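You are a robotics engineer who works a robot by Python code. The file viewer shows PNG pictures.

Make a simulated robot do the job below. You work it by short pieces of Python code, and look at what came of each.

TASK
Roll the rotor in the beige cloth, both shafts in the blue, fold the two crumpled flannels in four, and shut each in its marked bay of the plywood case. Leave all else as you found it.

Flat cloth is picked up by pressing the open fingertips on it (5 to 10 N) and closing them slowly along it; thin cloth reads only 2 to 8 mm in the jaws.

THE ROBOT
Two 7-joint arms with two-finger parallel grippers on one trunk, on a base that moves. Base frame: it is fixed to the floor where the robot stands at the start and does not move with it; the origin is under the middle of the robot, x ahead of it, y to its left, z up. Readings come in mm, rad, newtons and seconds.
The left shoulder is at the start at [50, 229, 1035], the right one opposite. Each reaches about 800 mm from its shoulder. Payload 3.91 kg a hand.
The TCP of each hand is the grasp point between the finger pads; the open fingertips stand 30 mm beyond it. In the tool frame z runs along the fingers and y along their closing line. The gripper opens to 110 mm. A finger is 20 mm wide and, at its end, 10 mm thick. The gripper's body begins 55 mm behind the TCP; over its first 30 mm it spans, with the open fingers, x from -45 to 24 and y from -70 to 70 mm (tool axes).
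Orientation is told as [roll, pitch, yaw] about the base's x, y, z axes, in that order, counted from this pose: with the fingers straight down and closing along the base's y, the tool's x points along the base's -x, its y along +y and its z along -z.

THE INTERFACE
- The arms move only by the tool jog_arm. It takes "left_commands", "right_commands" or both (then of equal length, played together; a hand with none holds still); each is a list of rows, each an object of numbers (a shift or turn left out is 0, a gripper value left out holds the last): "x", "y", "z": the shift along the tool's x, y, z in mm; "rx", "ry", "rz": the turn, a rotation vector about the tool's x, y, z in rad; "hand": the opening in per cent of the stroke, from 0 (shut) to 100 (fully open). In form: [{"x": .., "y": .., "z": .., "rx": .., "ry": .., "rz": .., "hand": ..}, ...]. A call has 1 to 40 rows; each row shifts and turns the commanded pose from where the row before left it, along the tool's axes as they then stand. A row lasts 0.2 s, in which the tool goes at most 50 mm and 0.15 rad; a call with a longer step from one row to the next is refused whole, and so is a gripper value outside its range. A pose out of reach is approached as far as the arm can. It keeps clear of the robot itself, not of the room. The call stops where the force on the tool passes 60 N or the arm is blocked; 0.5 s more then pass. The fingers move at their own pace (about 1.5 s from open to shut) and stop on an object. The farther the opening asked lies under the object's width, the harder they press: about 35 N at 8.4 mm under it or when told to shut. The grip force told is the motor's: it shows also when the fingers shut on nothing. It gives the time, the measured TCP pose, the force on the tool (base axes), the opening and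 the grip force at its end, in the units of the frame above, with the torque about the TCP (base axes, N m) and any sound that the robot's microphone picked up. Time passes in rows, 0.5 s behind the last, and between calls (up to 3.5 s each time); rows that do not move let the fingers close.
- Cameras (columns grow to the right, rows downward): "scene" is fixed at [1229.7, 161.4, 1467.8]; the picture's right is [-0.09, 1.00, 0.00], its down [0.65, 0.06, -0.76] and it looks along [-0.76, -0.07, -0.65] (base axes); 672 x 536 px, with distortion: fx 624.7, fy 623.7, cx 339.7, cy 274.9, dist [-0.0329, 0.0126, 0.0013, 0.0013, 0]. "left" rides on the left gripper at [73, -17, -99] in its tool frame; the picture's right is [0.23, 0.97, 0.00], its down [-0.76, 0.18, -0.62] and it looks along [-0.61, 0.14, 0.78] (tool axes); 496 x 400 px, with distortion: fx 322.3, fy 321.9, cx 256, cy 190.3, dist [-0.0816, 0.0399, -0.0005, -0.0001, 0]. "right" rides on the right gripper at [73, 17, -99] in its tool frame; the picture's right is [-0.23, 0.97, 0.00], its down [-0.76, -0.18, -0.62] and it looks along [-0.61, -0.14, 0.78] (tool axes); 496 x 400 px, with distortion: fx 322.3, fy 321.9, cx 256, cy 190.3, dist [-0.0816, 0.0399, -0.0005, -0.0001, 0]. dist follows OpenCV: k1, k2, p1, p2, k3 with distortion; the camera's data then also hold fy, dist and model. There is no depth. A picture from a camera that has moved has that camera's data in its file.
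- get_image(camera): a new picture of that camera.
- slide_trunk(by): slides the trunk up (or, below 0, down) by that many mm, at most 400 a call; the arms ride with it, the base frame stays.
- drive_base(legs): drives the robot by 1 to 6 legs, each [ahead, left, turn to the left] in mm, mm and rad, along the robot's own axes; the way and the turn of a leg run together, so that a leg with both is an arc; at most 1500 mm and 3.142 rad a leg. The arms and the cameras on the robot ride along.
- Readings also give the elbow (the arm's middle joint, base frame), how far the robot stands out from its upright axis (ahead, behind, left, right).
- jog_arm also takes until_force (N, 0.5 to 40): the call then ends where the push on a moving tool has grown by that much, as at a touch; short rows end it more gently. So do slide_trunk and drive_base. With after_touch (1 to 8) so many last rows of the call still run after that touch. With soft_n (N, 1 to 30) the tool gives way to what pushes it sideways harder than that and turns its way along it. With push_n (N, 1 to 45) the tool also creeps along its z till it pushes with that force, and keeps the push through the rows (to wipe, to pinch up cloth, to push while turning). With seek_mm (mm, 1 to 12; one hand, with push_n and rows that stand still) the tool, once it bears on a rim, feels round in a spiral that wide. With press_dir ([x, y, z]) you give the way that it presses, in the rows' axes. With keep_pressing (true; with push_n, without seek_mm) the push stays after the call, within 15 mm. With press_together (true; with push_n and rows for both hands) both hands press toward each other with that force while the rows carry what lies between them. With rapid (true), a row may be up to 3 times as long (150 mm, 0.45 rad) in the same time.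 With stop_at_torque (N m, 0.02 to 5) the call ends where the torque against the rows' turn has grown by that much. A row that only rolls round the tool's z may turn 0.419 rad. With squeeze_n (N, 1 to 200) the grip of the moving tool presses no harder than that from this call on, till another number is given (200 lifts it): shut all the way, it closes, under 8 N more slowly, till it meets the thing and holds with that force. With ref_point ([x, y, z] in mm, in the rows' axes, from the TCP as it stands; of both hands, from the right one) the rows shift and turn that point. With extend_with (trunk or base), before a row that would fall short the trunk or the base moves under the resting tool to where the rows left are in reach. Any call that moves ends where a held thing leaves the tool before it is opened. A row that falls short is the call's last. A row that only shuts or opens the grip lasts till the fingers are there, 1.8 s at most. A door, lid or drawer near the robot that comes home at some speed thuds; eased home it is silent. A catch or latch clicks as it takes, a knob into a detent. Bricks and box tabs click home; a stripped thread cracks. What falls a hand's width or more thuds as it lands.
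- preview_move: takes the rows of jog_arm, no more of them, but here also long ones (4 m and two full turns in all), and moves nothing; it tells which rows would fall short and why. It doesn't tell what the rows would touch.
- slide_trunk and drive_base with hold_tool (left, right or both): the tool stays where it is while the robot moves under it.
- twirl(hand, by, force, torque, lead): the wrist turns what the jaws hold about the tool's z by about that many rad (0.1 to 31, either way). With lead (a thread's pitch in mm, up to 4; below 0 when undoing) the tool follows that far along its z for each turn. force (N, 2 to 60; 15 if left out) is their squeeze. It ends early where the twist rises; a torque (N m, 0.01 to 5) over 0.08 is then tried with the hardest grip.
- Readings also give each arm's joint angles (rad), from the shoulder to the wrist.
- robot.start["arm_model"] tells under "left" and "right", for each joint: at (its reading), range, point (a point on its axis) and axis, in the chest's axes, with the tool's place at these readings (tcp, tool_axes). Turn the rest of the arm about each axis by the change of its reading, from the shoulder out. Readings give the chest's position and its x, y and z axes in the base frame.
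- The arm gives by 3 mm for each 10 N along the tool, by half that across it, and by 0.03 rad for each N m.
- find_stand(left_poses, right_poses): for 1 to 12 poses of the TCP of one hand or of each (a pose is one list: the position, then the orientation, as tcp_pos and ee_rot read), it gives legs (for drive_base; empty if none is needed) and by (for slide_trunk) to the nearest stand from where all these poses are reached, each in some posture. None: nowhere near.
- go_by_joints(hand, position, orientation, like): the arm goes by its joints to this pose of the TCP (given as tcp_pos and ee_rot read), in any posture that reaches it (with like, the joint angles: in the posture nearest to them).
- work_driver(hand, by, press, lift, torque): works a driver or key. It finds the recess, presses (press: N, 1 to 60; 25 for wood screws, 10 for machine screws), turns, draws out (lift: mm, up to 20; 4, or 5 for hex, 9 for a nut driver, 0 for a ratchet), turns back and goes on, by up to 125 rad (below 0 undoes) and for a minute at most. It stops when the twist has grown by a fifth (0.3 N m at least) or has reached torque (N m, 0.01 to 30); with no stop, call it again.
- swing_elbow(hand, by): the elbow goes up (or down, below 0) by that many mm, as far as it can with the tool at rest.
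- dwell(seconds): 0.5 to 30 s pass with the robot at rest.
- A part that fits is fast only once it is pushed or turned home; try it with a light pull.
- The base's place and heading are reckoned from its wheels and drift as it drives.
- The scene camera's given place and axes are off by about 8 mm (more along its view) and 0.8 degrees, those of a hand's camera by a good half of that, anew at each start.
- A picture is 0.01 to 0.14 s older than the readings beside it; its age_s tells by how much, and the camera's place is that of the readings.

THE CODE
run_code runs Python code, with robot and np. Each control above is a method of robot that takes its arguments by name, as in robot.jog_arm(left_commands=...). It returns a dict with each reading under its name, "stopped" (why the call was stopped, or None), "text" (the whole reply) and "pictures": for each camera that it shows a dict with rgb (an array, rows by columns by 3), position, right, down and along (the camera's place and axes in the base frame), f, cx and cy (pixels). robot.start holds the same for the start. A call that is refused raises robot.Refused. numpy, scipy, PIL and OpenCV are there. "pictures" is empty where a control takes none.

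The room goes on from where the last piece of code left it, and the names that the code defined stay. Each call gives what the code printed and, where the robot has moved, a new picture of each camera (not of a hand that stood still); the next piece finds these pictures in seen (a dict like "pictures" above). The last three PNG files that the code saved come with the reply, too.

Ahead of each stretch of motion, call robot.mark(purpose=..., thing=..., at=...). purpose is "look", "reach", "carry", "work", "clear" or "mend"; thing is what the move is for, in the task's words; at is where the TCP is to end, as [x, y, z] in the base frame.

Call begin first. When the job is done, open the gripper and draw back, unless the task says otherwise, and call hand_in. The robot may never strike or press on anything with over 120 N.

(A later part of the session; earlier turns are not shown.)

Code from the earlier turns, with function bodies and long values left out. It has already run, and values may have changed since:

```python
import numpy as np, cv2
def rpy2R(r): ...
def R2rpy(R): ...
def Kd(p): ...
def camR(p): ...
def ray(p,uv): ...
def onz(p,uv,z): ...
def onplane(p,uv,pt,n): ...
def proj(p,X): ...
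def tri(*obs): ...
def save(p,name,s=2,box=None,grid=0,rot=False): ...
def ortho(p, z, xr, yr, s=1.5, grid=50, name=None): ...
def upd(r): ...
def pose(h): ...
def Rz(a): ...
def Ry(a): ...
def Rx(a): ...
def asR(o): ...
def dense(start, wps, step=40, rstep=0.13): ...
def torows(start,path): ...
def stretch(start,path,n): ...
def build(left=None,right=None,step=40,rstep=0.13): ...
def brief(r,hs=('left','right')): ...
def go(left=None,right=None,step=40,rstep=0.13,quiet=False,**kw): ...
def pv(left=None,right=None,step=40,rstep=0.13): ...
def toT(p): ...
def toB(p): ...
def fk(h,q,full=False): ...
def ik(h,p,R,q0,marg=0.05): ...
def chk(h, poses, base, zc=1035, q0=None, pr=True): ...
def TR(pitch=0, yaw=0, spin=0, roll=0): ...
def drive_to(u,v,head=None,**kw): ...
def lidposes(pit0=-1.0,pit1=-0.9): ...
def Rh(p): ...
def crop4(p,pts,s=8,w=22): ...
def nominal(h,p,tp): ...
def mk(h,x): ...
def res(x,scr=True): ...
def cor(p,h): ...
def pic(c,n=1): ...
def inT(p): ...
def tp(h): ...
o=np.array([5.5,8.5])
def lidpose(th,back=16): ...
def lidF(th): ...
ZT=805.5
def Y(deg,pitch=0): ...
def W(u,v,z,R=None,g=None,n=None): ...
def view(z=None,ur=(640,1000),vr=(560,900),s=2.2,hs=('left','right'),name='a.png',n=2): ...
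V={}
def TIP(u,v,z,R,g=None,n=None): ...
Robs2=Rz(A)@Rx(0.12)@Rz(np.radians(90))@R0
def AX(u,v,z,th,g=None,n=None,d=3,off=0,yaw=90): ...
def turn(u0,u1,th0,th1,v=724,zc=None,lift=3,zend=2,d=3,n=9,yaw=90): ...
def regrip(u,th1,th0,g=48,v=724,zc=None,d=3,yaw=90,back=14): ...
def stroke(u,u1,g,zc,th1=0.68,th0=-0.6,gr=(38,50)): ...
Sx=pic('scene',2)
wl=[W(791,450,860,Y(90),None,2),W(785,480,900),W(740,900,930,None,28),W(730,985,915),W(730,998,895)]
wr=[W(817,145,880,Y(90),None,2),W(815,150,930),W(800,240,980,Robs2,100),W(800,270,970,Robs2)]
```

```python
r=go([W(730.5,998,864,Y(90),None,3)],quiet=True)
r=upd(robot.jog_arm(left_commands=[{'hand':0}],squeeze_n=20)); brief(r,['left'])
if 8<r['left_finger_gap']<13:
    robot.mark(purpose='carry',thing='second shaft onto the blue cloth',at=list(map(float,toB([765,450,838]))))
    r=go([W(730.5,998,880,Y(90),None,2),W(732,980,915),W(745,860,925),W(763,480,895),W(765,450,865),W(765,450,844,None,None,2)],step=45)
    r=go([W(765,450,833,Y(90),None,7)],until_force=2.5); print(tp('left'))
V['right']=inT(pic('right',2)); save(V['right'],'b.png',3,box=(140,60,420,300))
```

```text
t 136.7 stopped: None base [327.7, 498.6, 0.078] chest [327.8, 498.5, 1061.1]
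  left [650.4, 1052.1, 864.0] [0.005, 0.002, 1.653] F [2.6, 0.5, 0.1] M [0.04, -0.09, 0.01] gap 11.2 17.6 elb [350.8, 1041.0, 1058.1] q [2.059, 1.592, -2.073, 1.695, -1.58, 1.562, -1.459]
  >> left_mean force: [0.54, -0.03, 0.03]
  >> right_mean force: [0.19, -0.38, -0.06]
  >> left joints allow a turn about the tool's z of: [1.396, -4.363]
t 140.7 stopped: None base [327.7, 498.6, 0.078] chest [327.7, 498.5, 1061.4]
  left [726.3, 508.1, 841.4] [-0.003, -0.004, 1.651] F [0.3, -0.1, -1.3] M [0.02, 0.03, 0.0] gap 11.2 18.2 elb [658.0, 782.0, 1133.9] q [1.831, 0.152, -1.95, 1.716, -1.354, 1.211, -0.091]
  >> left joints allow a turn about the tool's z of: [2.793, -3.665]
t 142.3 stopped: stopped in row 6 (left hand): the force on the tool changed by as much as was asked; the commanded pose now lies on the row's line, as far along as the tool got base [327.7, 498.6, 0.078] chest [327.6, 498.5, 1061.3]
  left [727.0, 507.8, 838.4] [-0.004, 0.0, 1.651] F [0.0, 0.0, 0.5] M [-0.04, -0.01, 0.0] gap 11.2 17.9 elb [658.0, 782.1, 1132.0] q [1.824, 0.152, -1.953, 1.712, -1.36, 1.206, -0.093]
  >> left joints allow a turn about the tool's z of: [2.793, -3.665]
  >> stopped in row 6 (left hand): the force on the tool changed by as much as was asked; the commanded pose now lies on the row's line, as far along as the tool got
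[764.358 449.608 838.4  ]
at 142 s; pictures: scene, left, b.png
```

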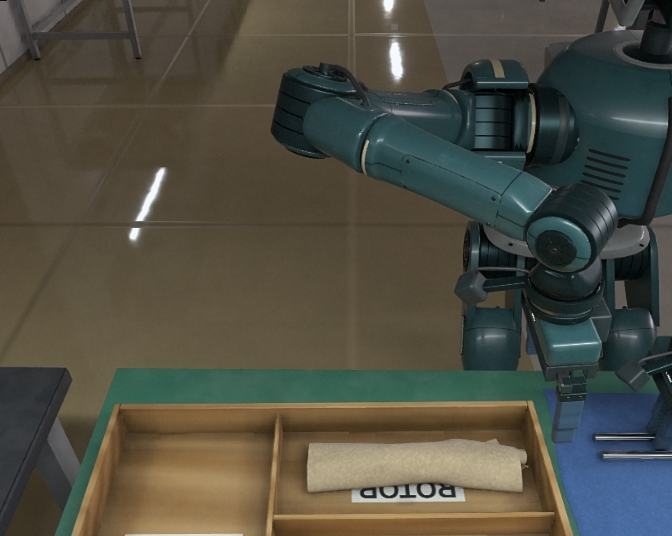

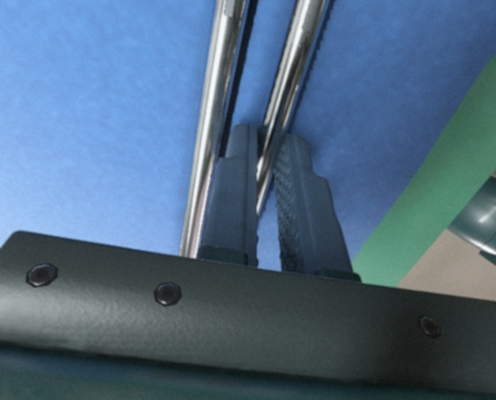

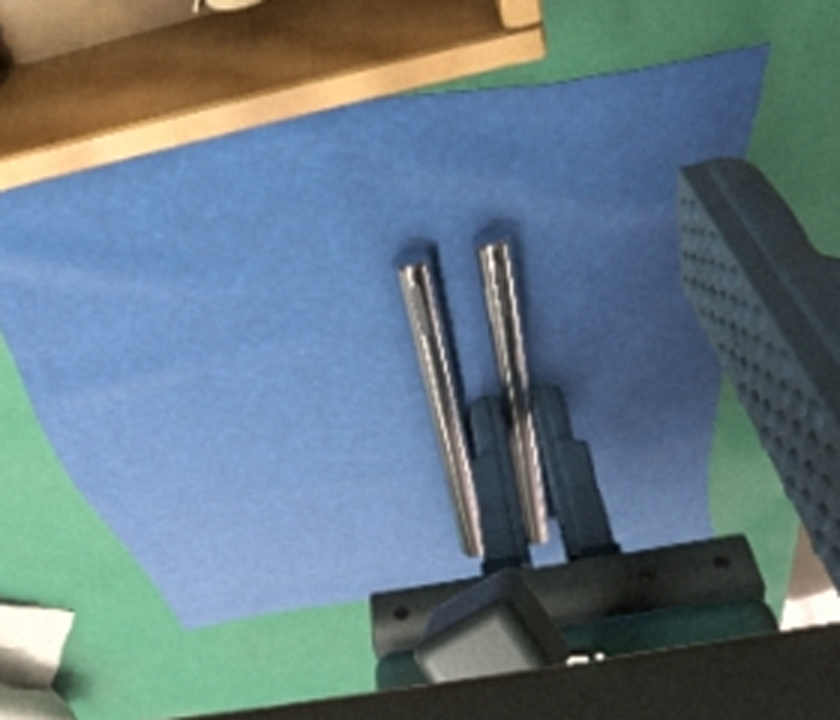

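```python
robot.mark(purpose='work',thing='roll both shafts in the blue cloth',at=list(map(float,toB([777,450,838]))))
r=upd(robot.jog_arm(left_commands=[{'hand':15}]))
r=go([W(764,450,856,Y(90),None,2),W(777,450,856,None,44,3),W(777,450,838.5,None,None,3)]+[W(777,450,838.5,None,g,1) for g in (38,34,30,26,22,22)],quiet=True)
brief(r,['left'])
V['right']=inT(pic('right',2)); save(V['right'],'b.png',3,box=(140,60,420,300))
```

```text
t 146.8 stopped: None base [327.7, 498.6, 0.078] chest [327.6, 498.4, 1061.4]
  left [739.0, 508.7, 838.3] [0.0, 0.0, 1.655] F [0.2, -0.2, -0.1] M [0.02, 0.03, 0.0] gap 24.1 0.6 elb [659.0, 780.9, 1127.1] q [1.81, 0.148, -1.946, 1.663, -1.353, 1.22, -0.133]
  >> left_mean force: [0.15, -0.11, -0.04]
  >> right_mean force: [0.32, -0.33, 0.17]
  >> left joints allow a turn about the tool's z of: [2.793, -3.665]
at 147 s; pictures: scene, left, b.png
```

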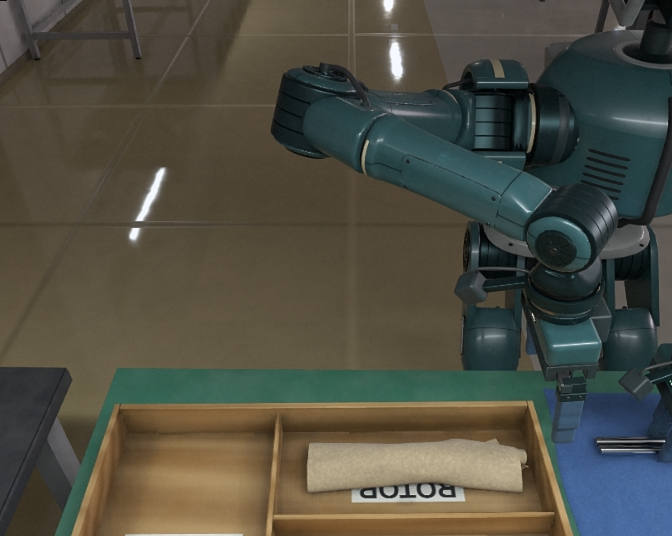

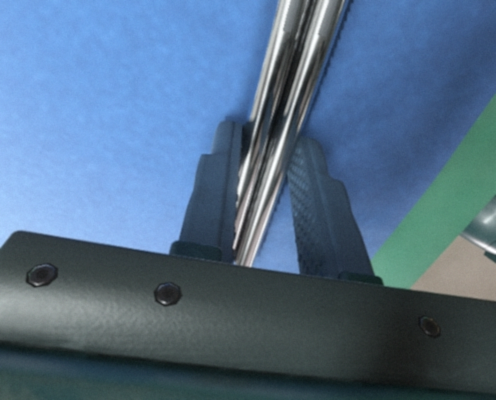

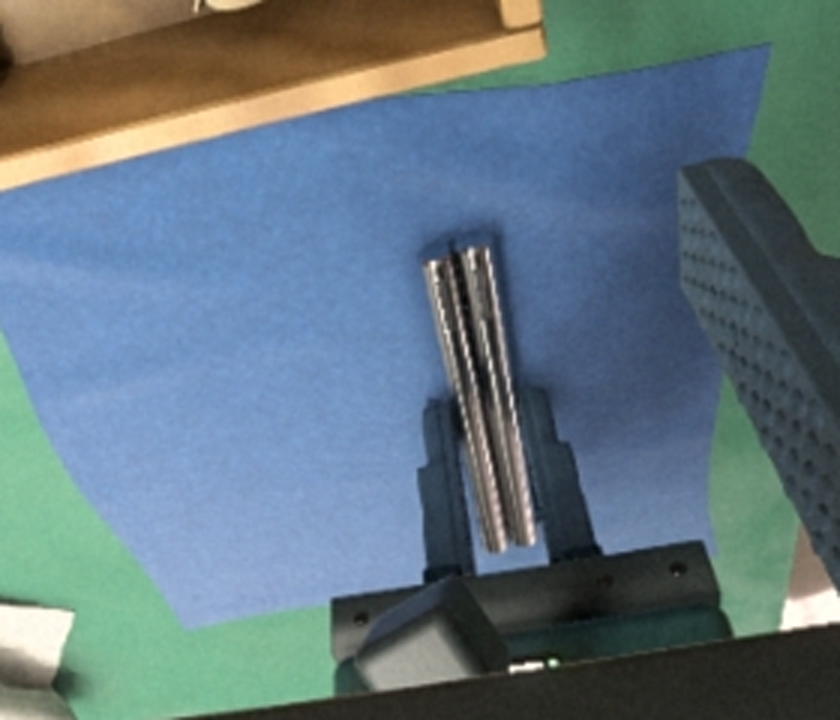

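```python
wl=[W(777,450,839,Y(90),26),W(777,450,865),W(745,520,875),W(709,547,862),W(709,547,843)]
wr=[W(770,300,950,None,26),W(715,340,900,Y(90)),W(705,349,862),W(705,349,842)]
pv(wl,wr); r=go(wl,wr,step=32)
view(ur=(640,820),vr=(290,610))
```

```text
rows 8 | every row is in reach
t 149.0 stopped: None base [327.7, 498.6, 0.078] chest [327.6, 498.4, 1061.3]
  left [664.2, 600.3, 843.2] [0.004, 0.002, 1.646] F [0.3, 0.1, -0.1] M [-0.02, 0.02, 0.0] gap 28.9 0.0 elb [621.0, 875.2, 1148.0] q [1.909, 0.469, -2.019, 2.122, -1.449, 1.171, -0.014]
  right [676.0, 402.5, 841.6] [-0.002, -0.002, 1.646] F [0.5, -0.2, 0.2] M [0.03, 0.08, 0.01] gap 28.6 0.0 elb [643.0, 164.9, 1213.7] q [2.189, 0.469, -2.351, 2.21, -1.337, 0.901, 3.012]
  >> left joints allow a turn about the tool's z of: [2.967, -3.316]
  >> right joints allow a turn about the tool's z of: [0.0, -5.934]
at 149 s; pictures: scene, right, left, a.png
```

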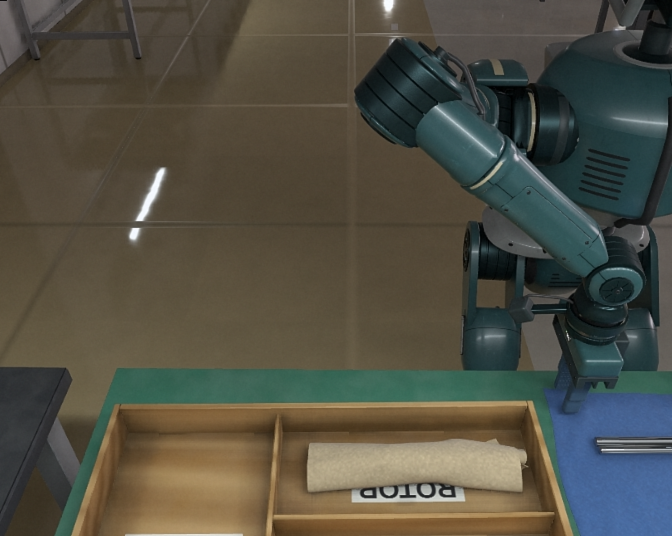

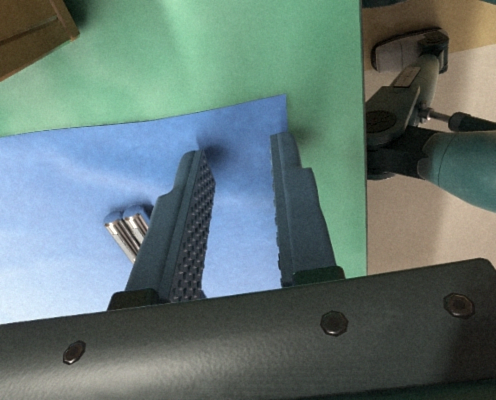

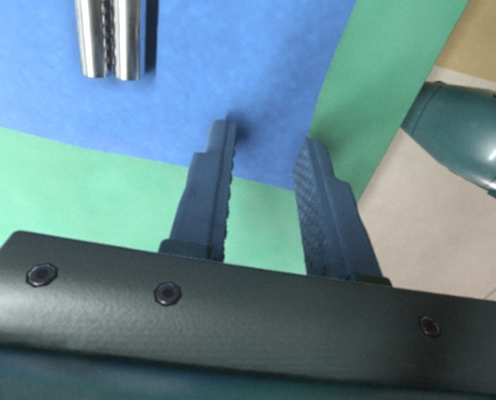

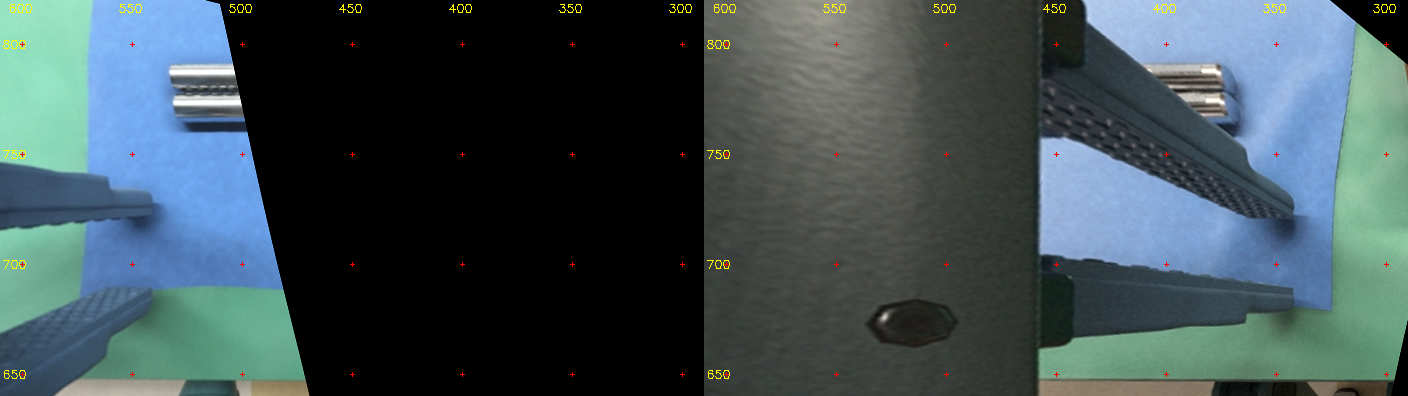

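```python
def pinch(hs,g0,shift=0.0,push=7,sq=30,step=3.5):
    # press, then close slowly; shift = total way along tool y while closing (one number or per hand)
    r=upd(robot.jog_arm(**{h+'_commands':[{}]*5 for h in hs},push_n=push))
    if min(r[h+'_ft_force'][2] for h in hs)<push*0.55:
        r=upd(robot.jog_arm(**{h+'_commands':[{}]*4 for h in hs},push_n=push))
    print('press',[(tp(h).round(1),r[h+'_ft_force']) for h in hs])
    n=int(np.ceil(g0/step)); c={}
    for h in hs:
        s=shift[h] if isinstance(shift,dict) else shift
        c[h+'_commands']=[{'y':s/n,'hand':float(g0*(1-(i+1)/n))} for i in range(n)]+[{}]*3
    r=upd(robot.jog_arm(**c,push_n=push,squeeze_n=sq)); print('gaps',[(h,r[h+'_finger_gap'],tp(h).round(1)) for h in hs],r['stopped']); return r
r=go([W(711,547,839,Y(90))],[W(705,349,837,Y(90))],quiet=True)
r=pinch(('left','right'),26,-11.5)
if min(r['left_finger_gap'],r['right_finger_gap'])>0.8:
    arc=[(723,815,0.02),(731,834,0.1),(746,848,0.2),(766,852,0.3),(785,845,0.4),(798,833,0.5),(806,820,0.58)]
    r=go([TIP(u,546,z+0.5,Y(90,p),None,1) for u,z,p in arc],[TIP(u-(4 if i<3 else 1),350,z-1,Y(90,p),None,1) for i,(u,z,p) in enumerate(arc)])
```

```text
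press [(array([711.9, 547.4, 835.2]), [-1.0, 0.9, 8.2]), (array([704.8, 349.1, 833.2]), [0.9, -1.7, 8.4])]
gaps [('left', 1.7, array([721.5, 546.7, 835.4])), ('right', 1.7, array([715.4, 349.6, 833.1]))] None
t 155.2 stopped: None base [327.7, 498.6, 0.078] chest [327.4, 498.4, 1061.4]
  left [778.1, 609.2, 843.5] [0.572, 0.003, 1.648] F [0.1, -0.1, -0.2] M [0.01, -0.01, 0.0] gap 1.7 35.0 elb [659.9, 809.0, 1075.9] q [1.641, 0.239, -1.906, 1.134, -0.941, 1.696, -0.742]
  right [792.2, 412.7, 841.3] [0.58, 0.005, 1.647] F [0.5, -0.2, 0.1] M [0.02, 0.03, -0.03] gap 1.7 34.8 elb [697.0, 229.1, 1117.9] q [1.799, 0.271, -2.211, 1.203, -0.738, 1.585, 2.246]
  >> left joints allow a turn about the tool's z of: [2.269, -4.014]
  >> right joints allow a turn about the tool's z of: [0.873, -5.411]
at 155 s; pictures: scene, right, left
```

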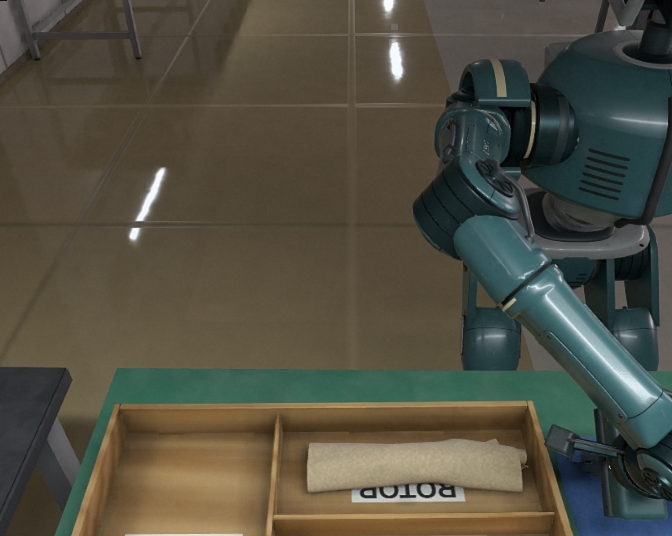

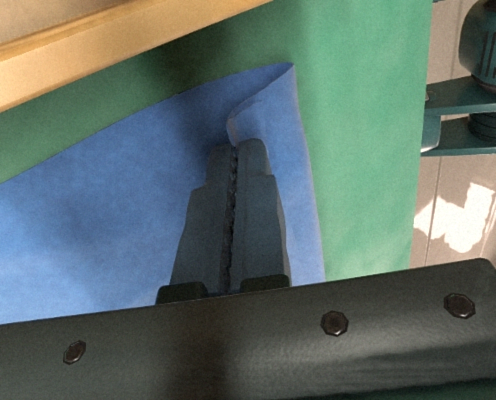

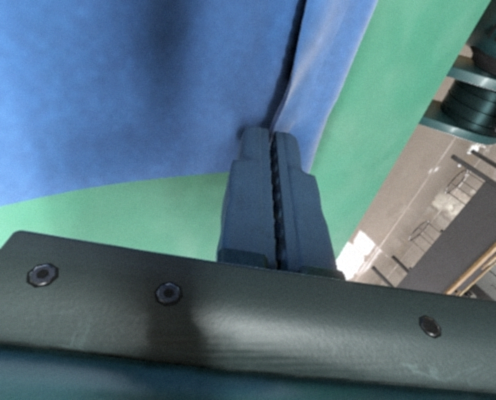

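```python
rows=[{'hand':15}]
r=upd(robot.jog_arm(left_commands=rows,right_commands=rows))
wl=[TIP(826,546,823,Y(90,0.5),None,2),TIP(845,546,850,Y(90,0.35)),W(870,546,915,Y(90,0.05),26)]
wr=[TIP(826,350,822,Y(90,0.5),None,2),TIP(845,348,850,Y(90,0.35)),W(860,335,935,Y(90,0.05),60)]
r=go(wl,wr)
view(z=810,ur=(720,980),vr=(280,620)); save(V['right'],'b.png',2.5)
```

```text
t 158.0 stopped: None base [327.7, 498.6, 0.078] chest [327.6, 498.4, 1062.1]
  left [825.8, 611.9, 915.0] [0.054, -0.003, 1.653] F [0.3, -0.1, -0.1] M [0.02, 0.03, 0.0] gap 28.6 0.0 elb [639.1, 835.0, 1149.9] q [1.89, 0.332, -1.916, 1.401, -1.183, 1.429, -0.585]
  right [831.1, 401.1, 934.8] [0.054, -0.002, 1.646] F [-0.1, -0.2, 0.0] M [0.02, -0.02, 0.01] gap 66.0 0.0 elb [657.0, 175.0, 1196.9] q [2.1, 0.445, -2.152, 1.527, -1.021, 1.328, 2.429]
  >> left joints allow a turn about the tool's z of: [2.443, -3.84]
  >> right joints allow a turn about the tool's z of: [0.698, -5.411]
at 158 s; pictures: scene, right, left, a.png, b.png
```

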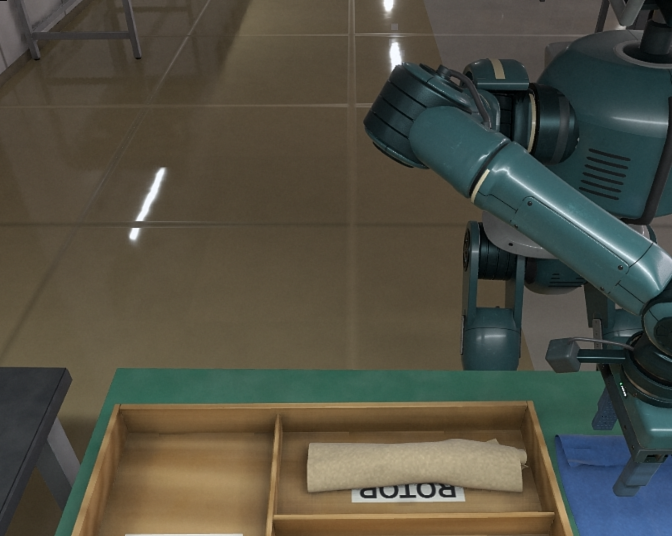

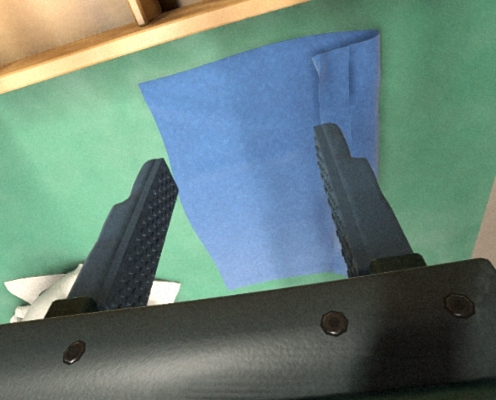

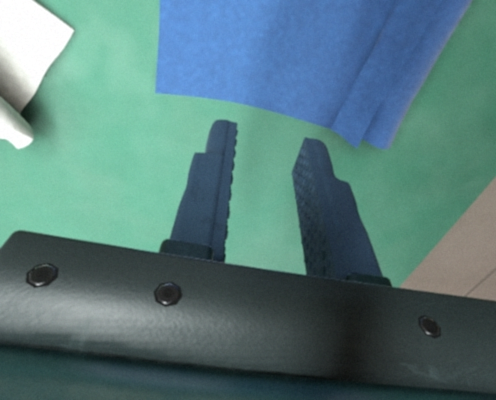

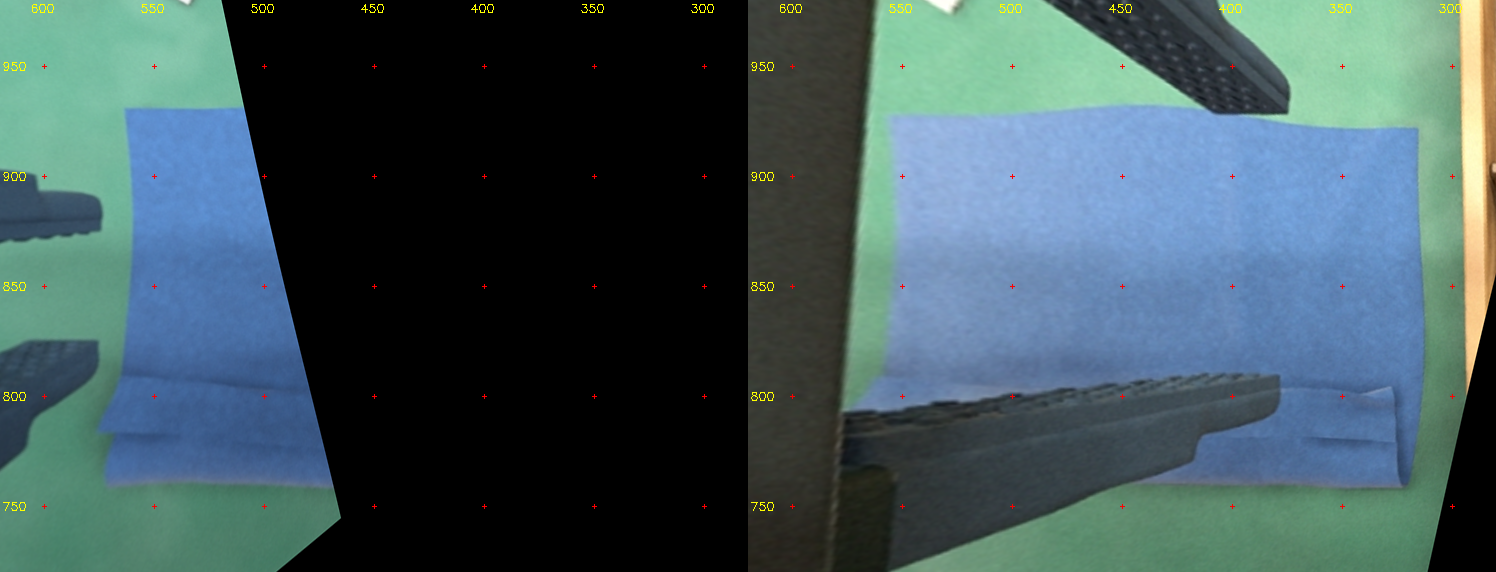

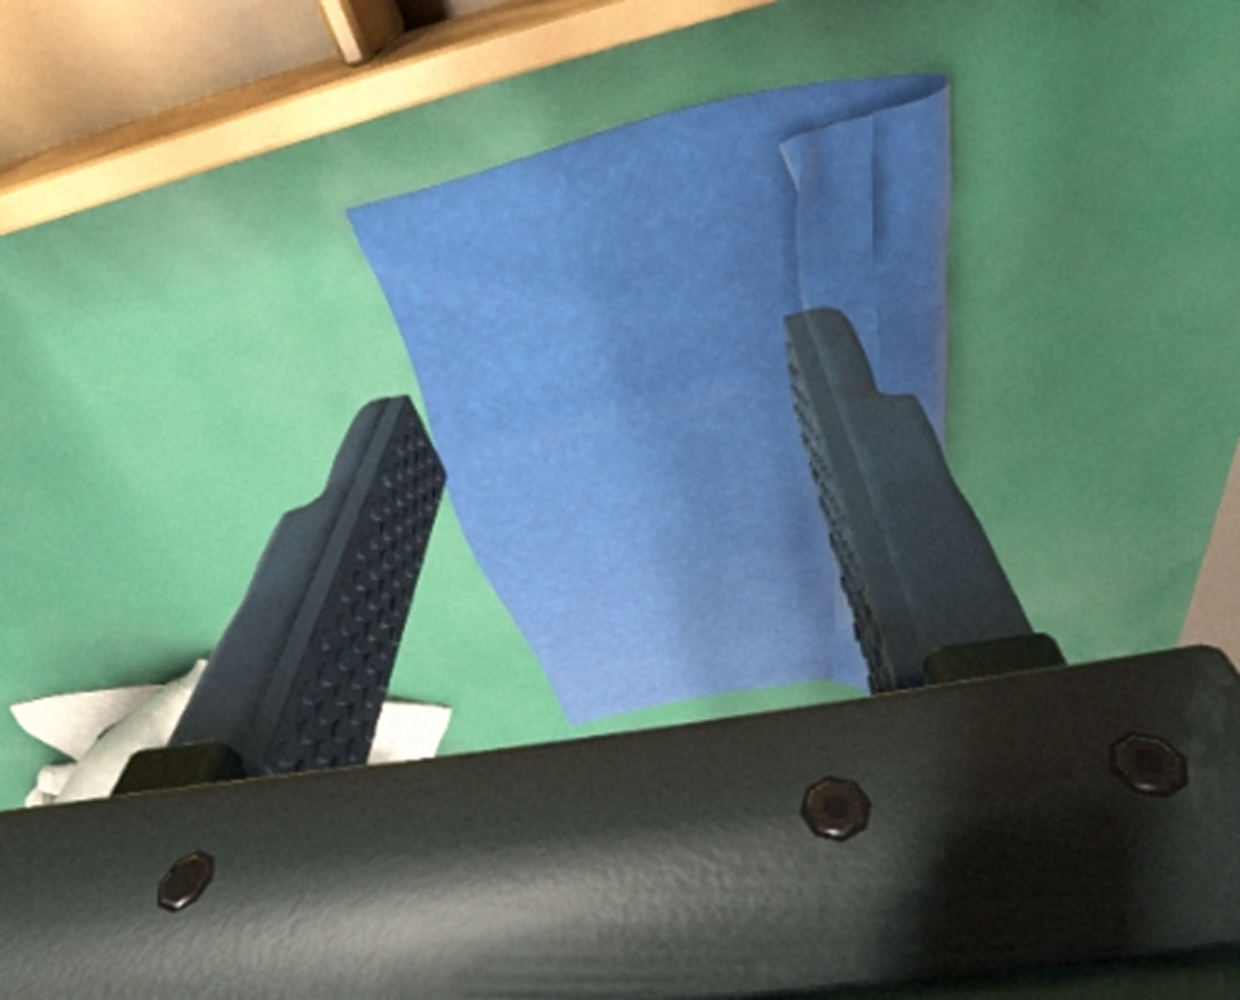

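```python
r=go([W(912,543,870,Y(90),22),W(915,543,843,None,22,2)],[W(903,345,875,Y(90),22),W(906,345,841,None,22,2)])
view(ur=(840,980),vr=(290,610))
```

```text
t 159.3 stopped: None base [327.7, 498.6, 0.078] chest [327.4, 498.5, 1062.1]
  left [869.6, 613.5, 842.5] [0.005, -0.004, 1.646] F [0.1, -0.3, 0.2] M [0.05, 0.01, -0.01] gap 24.5 0.0 elb [657.0, 812.2, 1105.0] q [1.737, 0.248, -1.96, 1.21, -1.288, 1.314, -0.681]
  right [876.4, 414.7, 841.1] [-0.002, 0.0, 1.653] F [0.2, -0.6, 0.4] M [0.08, 0.04, 0.01] gap 23.8 0.1 elb [688.0, 208.0, 1143.0] q [1.883, 0.339, -2.197, 1.346, -1.134, 1.159, 2.386]
  >> left joints allow a turn about the tool's z of: [2.269, -3.84]
  >> right joints allow a turn about the tool's z of: [0.698, -5.411]
at 159 s; pictures: scene, right, left, a.png
```

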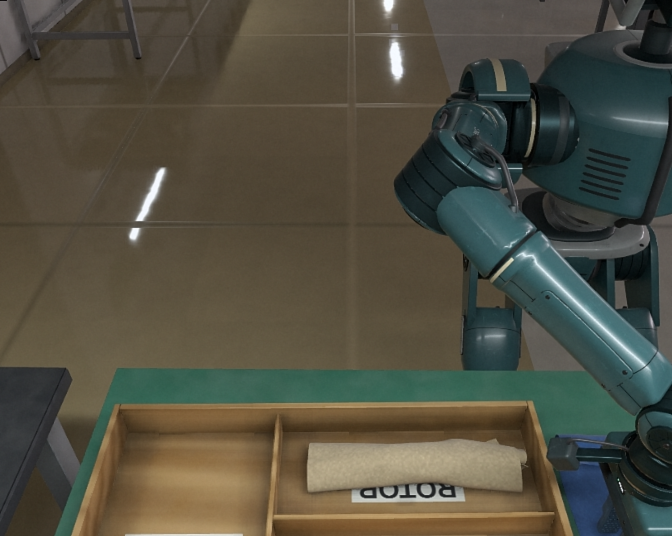

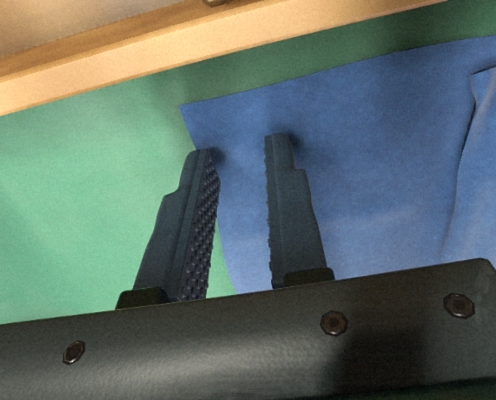

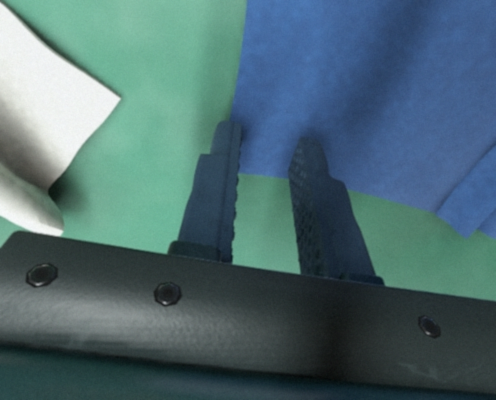

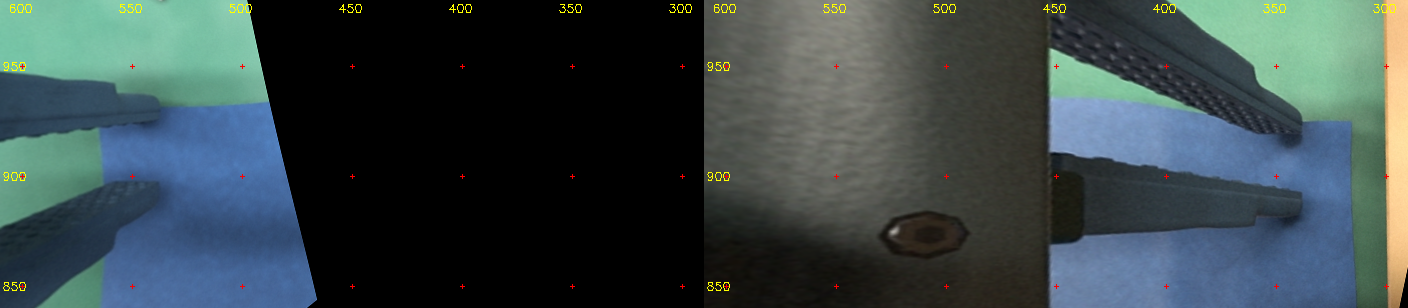

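```python
r=go([W(913.5,543,838,Y(90))],[W(905.5,345,837,Y(90))],quiet=True)
r=pinch(('left','right'),22,+9.5)
if min(r['left_finger_gap'],r['right_finger_gap'])>0.8:
    arc=[(902,816),(890,846),(864,876),(830,893),(792,896),(757,882),(730,854),(715,828),(709,815)]
    wl=[TIP(u+(1 if i<4 else 3),544,z+0.5,Y(90),None,1) for i,(u,z) in enumerate(arc)]; wr=[TIP(u-(7 if i<4 else 0),347,z-1,Y(90),None,1) for i,(u,z) in enumerate(arc)]
    r=go(wl,wr,step=48)
```

```text
press [(array([912.9, 541.7, 836.2]), [0.7, -0.6, 6.8]), (array([905.7, 344.9, 833.5]), [-0.5, -1.5, 7.9])]
gaps [('left', 1.7, array([904.5, 541.9, 836.1])), ('right', 1.7, array([897.1, 344.8, 833.5]))] None
t 165.8 stopped: None base [327.7, 498.6, 0.078] chest [327.6, 498.4, 1062.4]
  left [665.4, 598.5, 842.9] [0.007, -0.002, 1.642] F [0.1, -0.9, 0.0] M [-0.01, -0.02, 0.0] gap 1.7 34.9 elb [623.3, 874.1, 1145.2] q [1.892, 0.466, -2.007, 2.112, -1.452, 1.183, -0.017]
  right [678.6, 401.5, 841.6] [0.005, 0.0, 1.642] F [0.2, 0.9, 0.1] M [0.02, 0.02, 0.0] gap 1.7 33.7 elb [647.0, 154.0, 1199.0] q [2.133, 0.511, -2.299, 2.197, -1.367, 0.965, 3.014]
  >> left joints allow a turn about the tool's z of: [2.967, -3.316]
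  >> right joints allow a turn about the tool's z of: [0.175, -5.934]
at 166 s; pictures: scene, right, left
```

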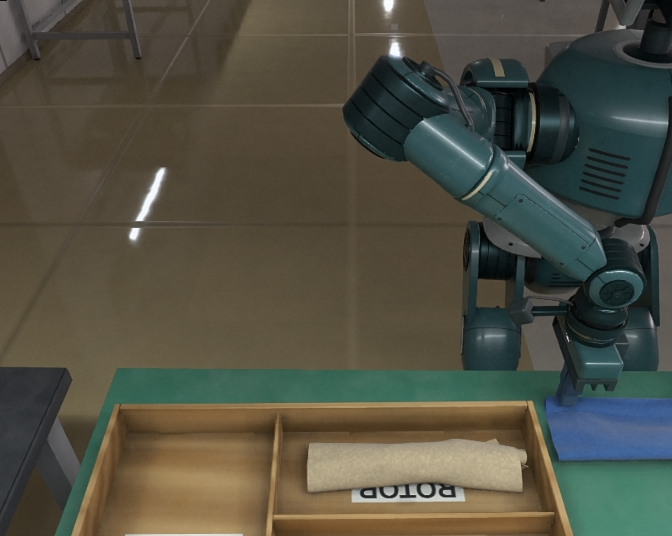

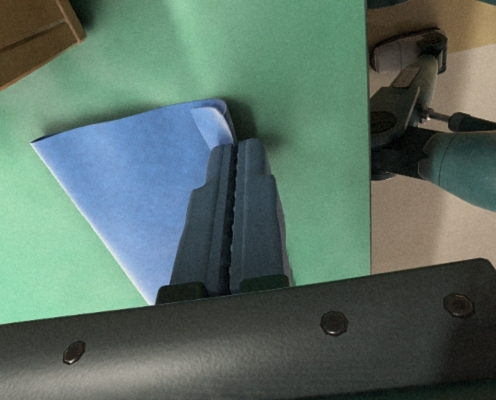

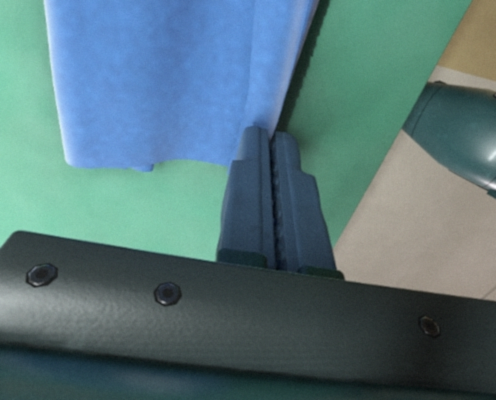

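```python
view(z=810,ur=(680,860),vr=(290,610),name='c.png')
rows=[{'hand':15}]
r=upd(robot.jog_arm(left_commands=rows,right_commands=rows))
robot.mark(purpose='reach',thing='shafts rolled in the blue cloth',at=list(map(float,toB([775,448,836]))))
wl=[TIP(703,546,825,Y(90),None,2),W(705,560,900),W(760,680,1000,Y(45),100),W(860,690,1060,Y(-10),100)]
wr=[TIP(706,347,823,Y(90),None,2),W(712,345,890),W(750,350,935,Y(90),70),W(770,360,940,Y(90),70)]
pv(wl,wr); r=go(wl,wr)
V['right']=inT(pic('right',2)); ortho(V['right'],815,(660,860),(290,610),s=3.5,grid=20,name='a.png'); save(V['right'],'b.png',2.5)
```

```text
rows 19 | every row is in reach
t 171.2 stopped: None base [327.7, 498.6, 0.078] chest [327.6, 498.3, 1061.1]
  left [803.0, 754.6, 1060.3] [0.002, 0.007, -0.096] F [0.0, -0.2, 0.0] M [0.02, -0.01, -0.01] gap 109.8 0.1 elb [571.0, 928.0, 1175.0] q [2.047, 0.686, -1.682, 1.449, -1.223, 1.81, -2.532]
  right [739.8, 419.6, 939.1] [0.007, 0.002, 1.653] F [-0.2, -0.1, 0.3] M [0.02, -0.02, 0.0] gap 77.2 0.0 elb [632.9, 155.9, 1223.1] q [2.225, 0.508, -2.128, 1.923, -1.075, 1.225, 2.73]
  >> left joints allow a turn about the tool's z of: [0.524, -5.76]
  >> right joints allow a turn about the tool's z of: [0.524, -5.76]
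at 171 s; pictures: scene, right, left, c.png, a.png, b.png
```

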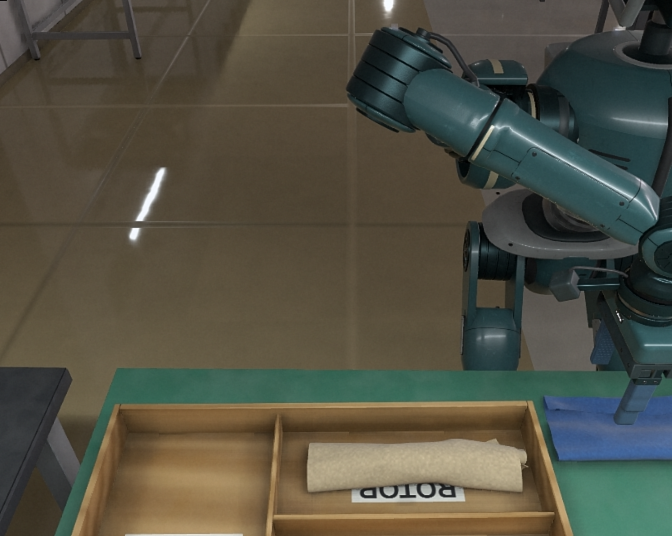

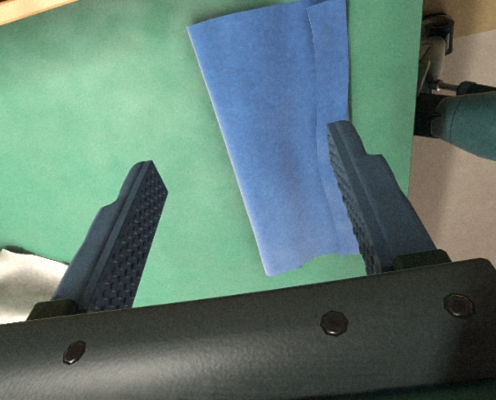

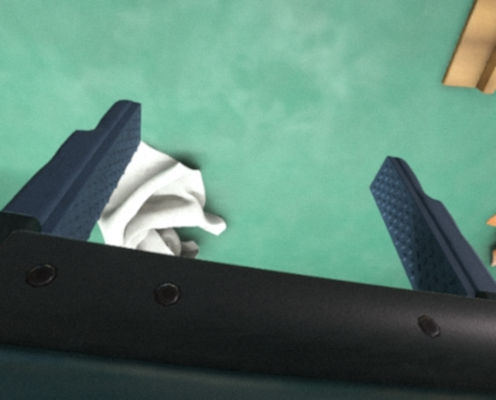

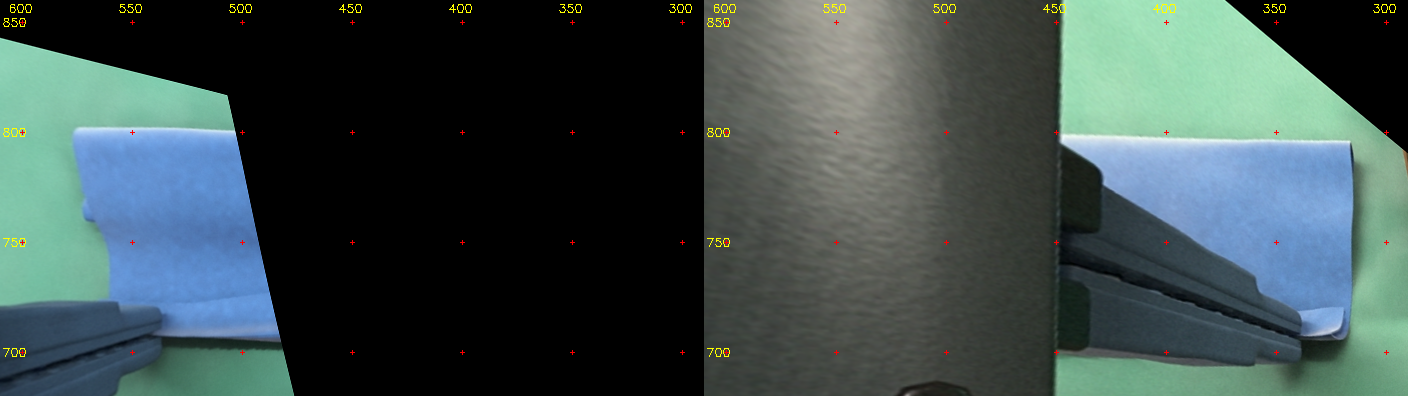

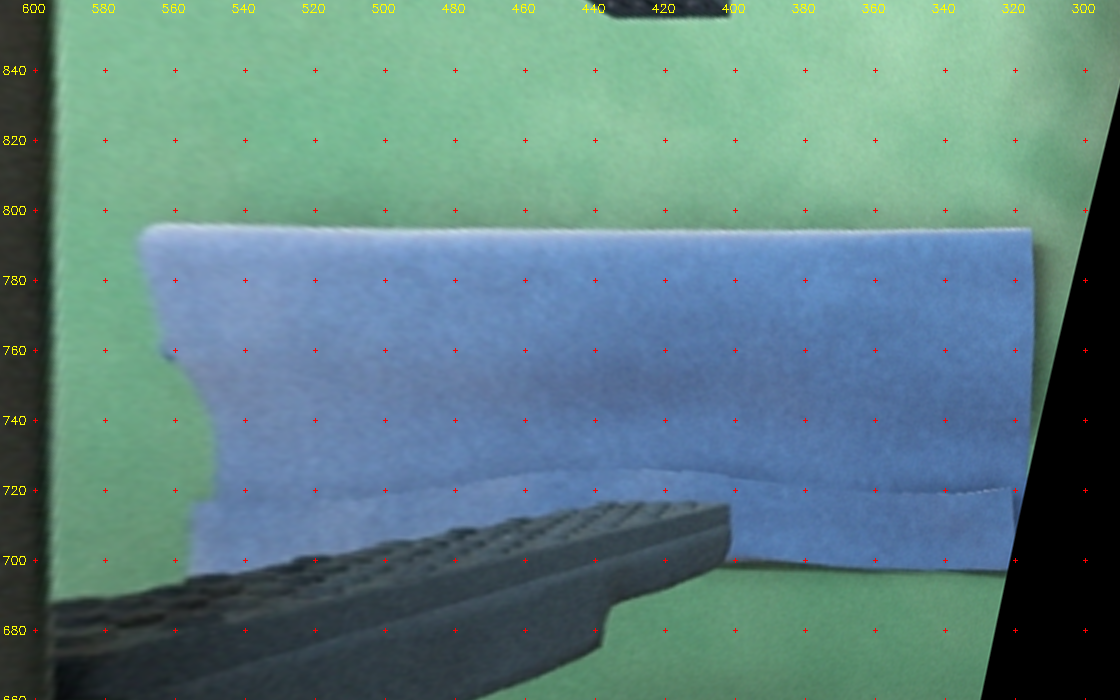

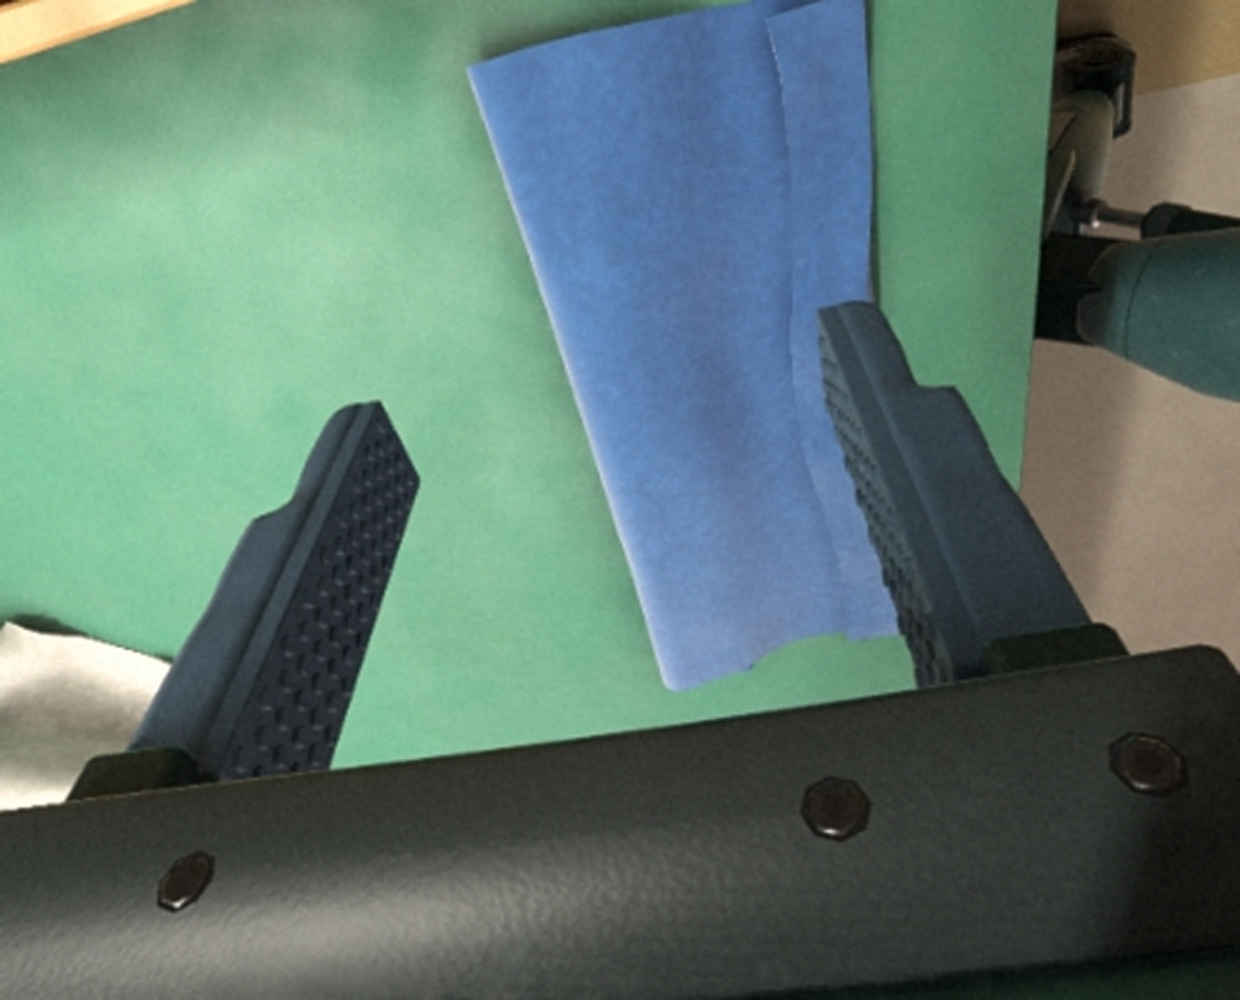

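```python
r=go(right=[W(776,435,890,Y(90),48),W(776,447,860,None,48),W(776,447,843,None,None,2)],quiet=True)
r=go(right=[W(776,447,835.3,Y(90),None,3)],until_force=4)
r=upd(robot.jog_arm(right_commands=[{'hand':g} for g in (42,36,30,24,15,0)]+[{}]*2,squeeze_n=14)); brief(r,['right'])
V['right']=inT(pic('right',2)); save(V['right'],'b.png',2.5)
```

```text
t 174.0 stopped: None base [327.7, 498.6, 0.078] chest [327.7, 498.3, 1061.4]
  right [739.3, 506.8, 835.9] [-0.004, -0.002, 1.649] F [0.3, -0.4, -0.2] M [0.05, 0.05, 0.01] gap 52.4 0.1 elb [681.0, 255.1, 1181.2] q [2.005, 0.183, -2.189, 1.773, -1.194, 1.004, 2.911]
  >> right joints allow a turn about the tool's z of: [0.349, -5.934]
t 181.8 stopped: None base [327.7, 498.6, 0.078] chest [327.6, 498.3, 1061.5]
  right [739.2, 507.1, 836.5] [-0.004, -0.002, 1.642] F [0.0, -0.3, 2.2] M [0.03, 0.01, 0.01] gap 25.5 13.1 elb [681.0, 255.1, 1181.2] q [2.007, 0.183, -2.187, 1.773, -1.192, 1.004, 2.918]
  >> left_mean force: [0.12, -0.07, 0.0]
  >> right_mean force: [0.21, -0.37, 0.19]
  >> right joints allow a turn about the tool's z of: [0.349, -5.934]
at 182 s; pictures: scene, right, b.png
```

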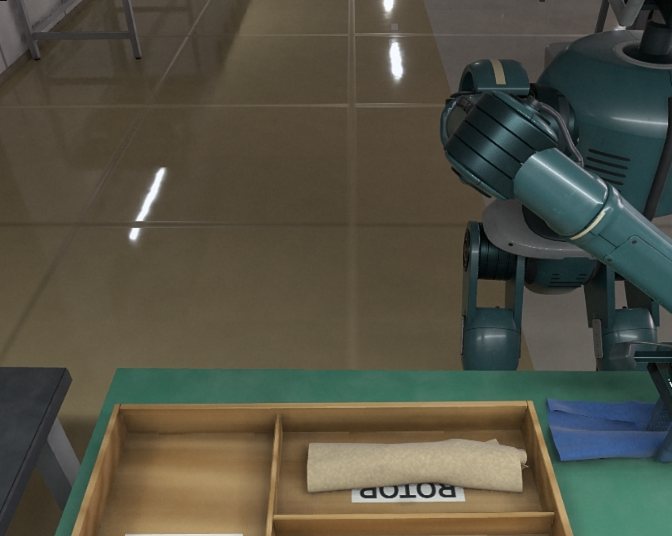

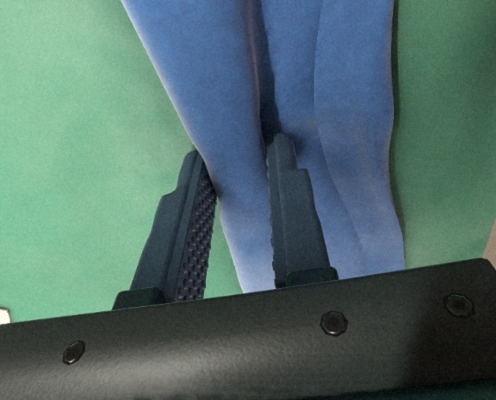

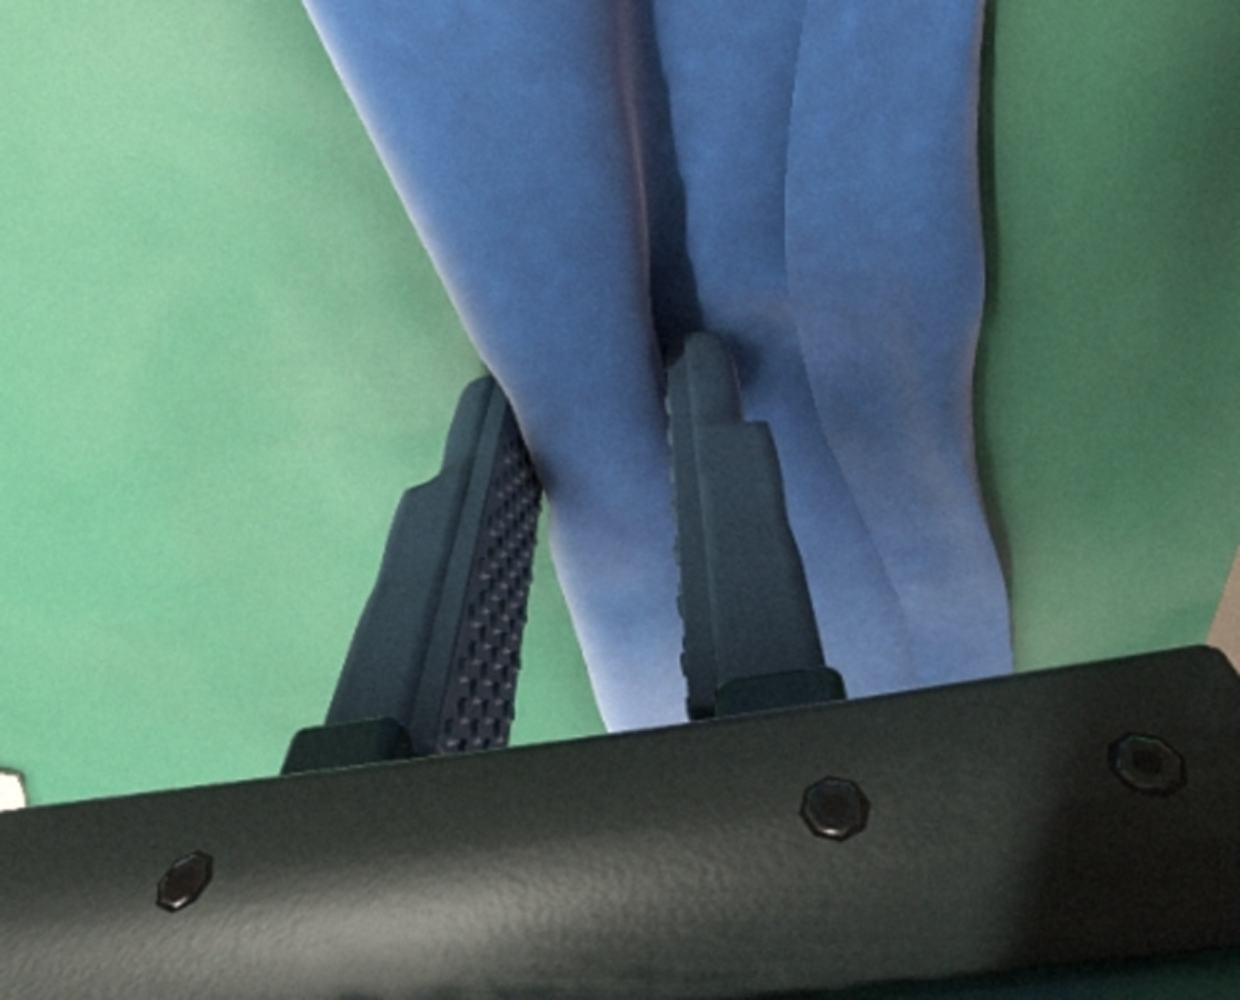

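```python
robot.mark(purpose='carry',thing='rolled shafts to the SHAFTS bay',at=list(map(float,toB([940,138,848]))))
r=go(right=[W(776,447,842,Y(90),None,2),W(774,447,870,None,None,2),W(780,445,910)])
if r['right_ft_force'][2]<-1.8 and r['right_finger_gap']>20:
    w=[W(810,430,965),W(880,320,980),W(960,170,980),W(980,139,970)]; pv(right=w); r=go(right=w,step=35)
Sx=pic('scene',2); save(Sx,'a.png',2.5,box=(200,300,672,536),grid=20)
```

```text
t 183.5 stopped: None base [327.7, 498.6, 0.078] chest [327.9, 498.3, 1061.4]
  right [743.0, 503.5, 909.4] [0.005, -0.002, 1.653] F [0.3, -0.2, -3.0] M [0.02, 0.05, 0.0] gap 25.2 12.9 elb [664.0, 235.9, 1212.0] q [2.119, 0.246, -2.089, 1.761, -1.066, 1.157, 2.831]
  >> right joints allow a turn about the tool's z of: [0.524, -5.934]
rows 12 | every row is in reach
t 186.6 stopped: None base [327.7, 498.6, 0.078] chest [327.9, 498.2, 1061.4]
  right [966.8, 215.3, 970.3] [0.007, 0.0, 1.654] F [0.3, -0.1, -2.7] M [0.01, 0.04, 0.01] gap 25.2 13.6 elb [670.8, 165.0, 1151.9] q [1.934, 0.487, -2.129, 0.73, -1.075, 1.574, 1.716]
  >> right joints allow a turn about the tool's z of: [1.396, -4.712]
at 187 s; pictures: scene, right, a.png
```

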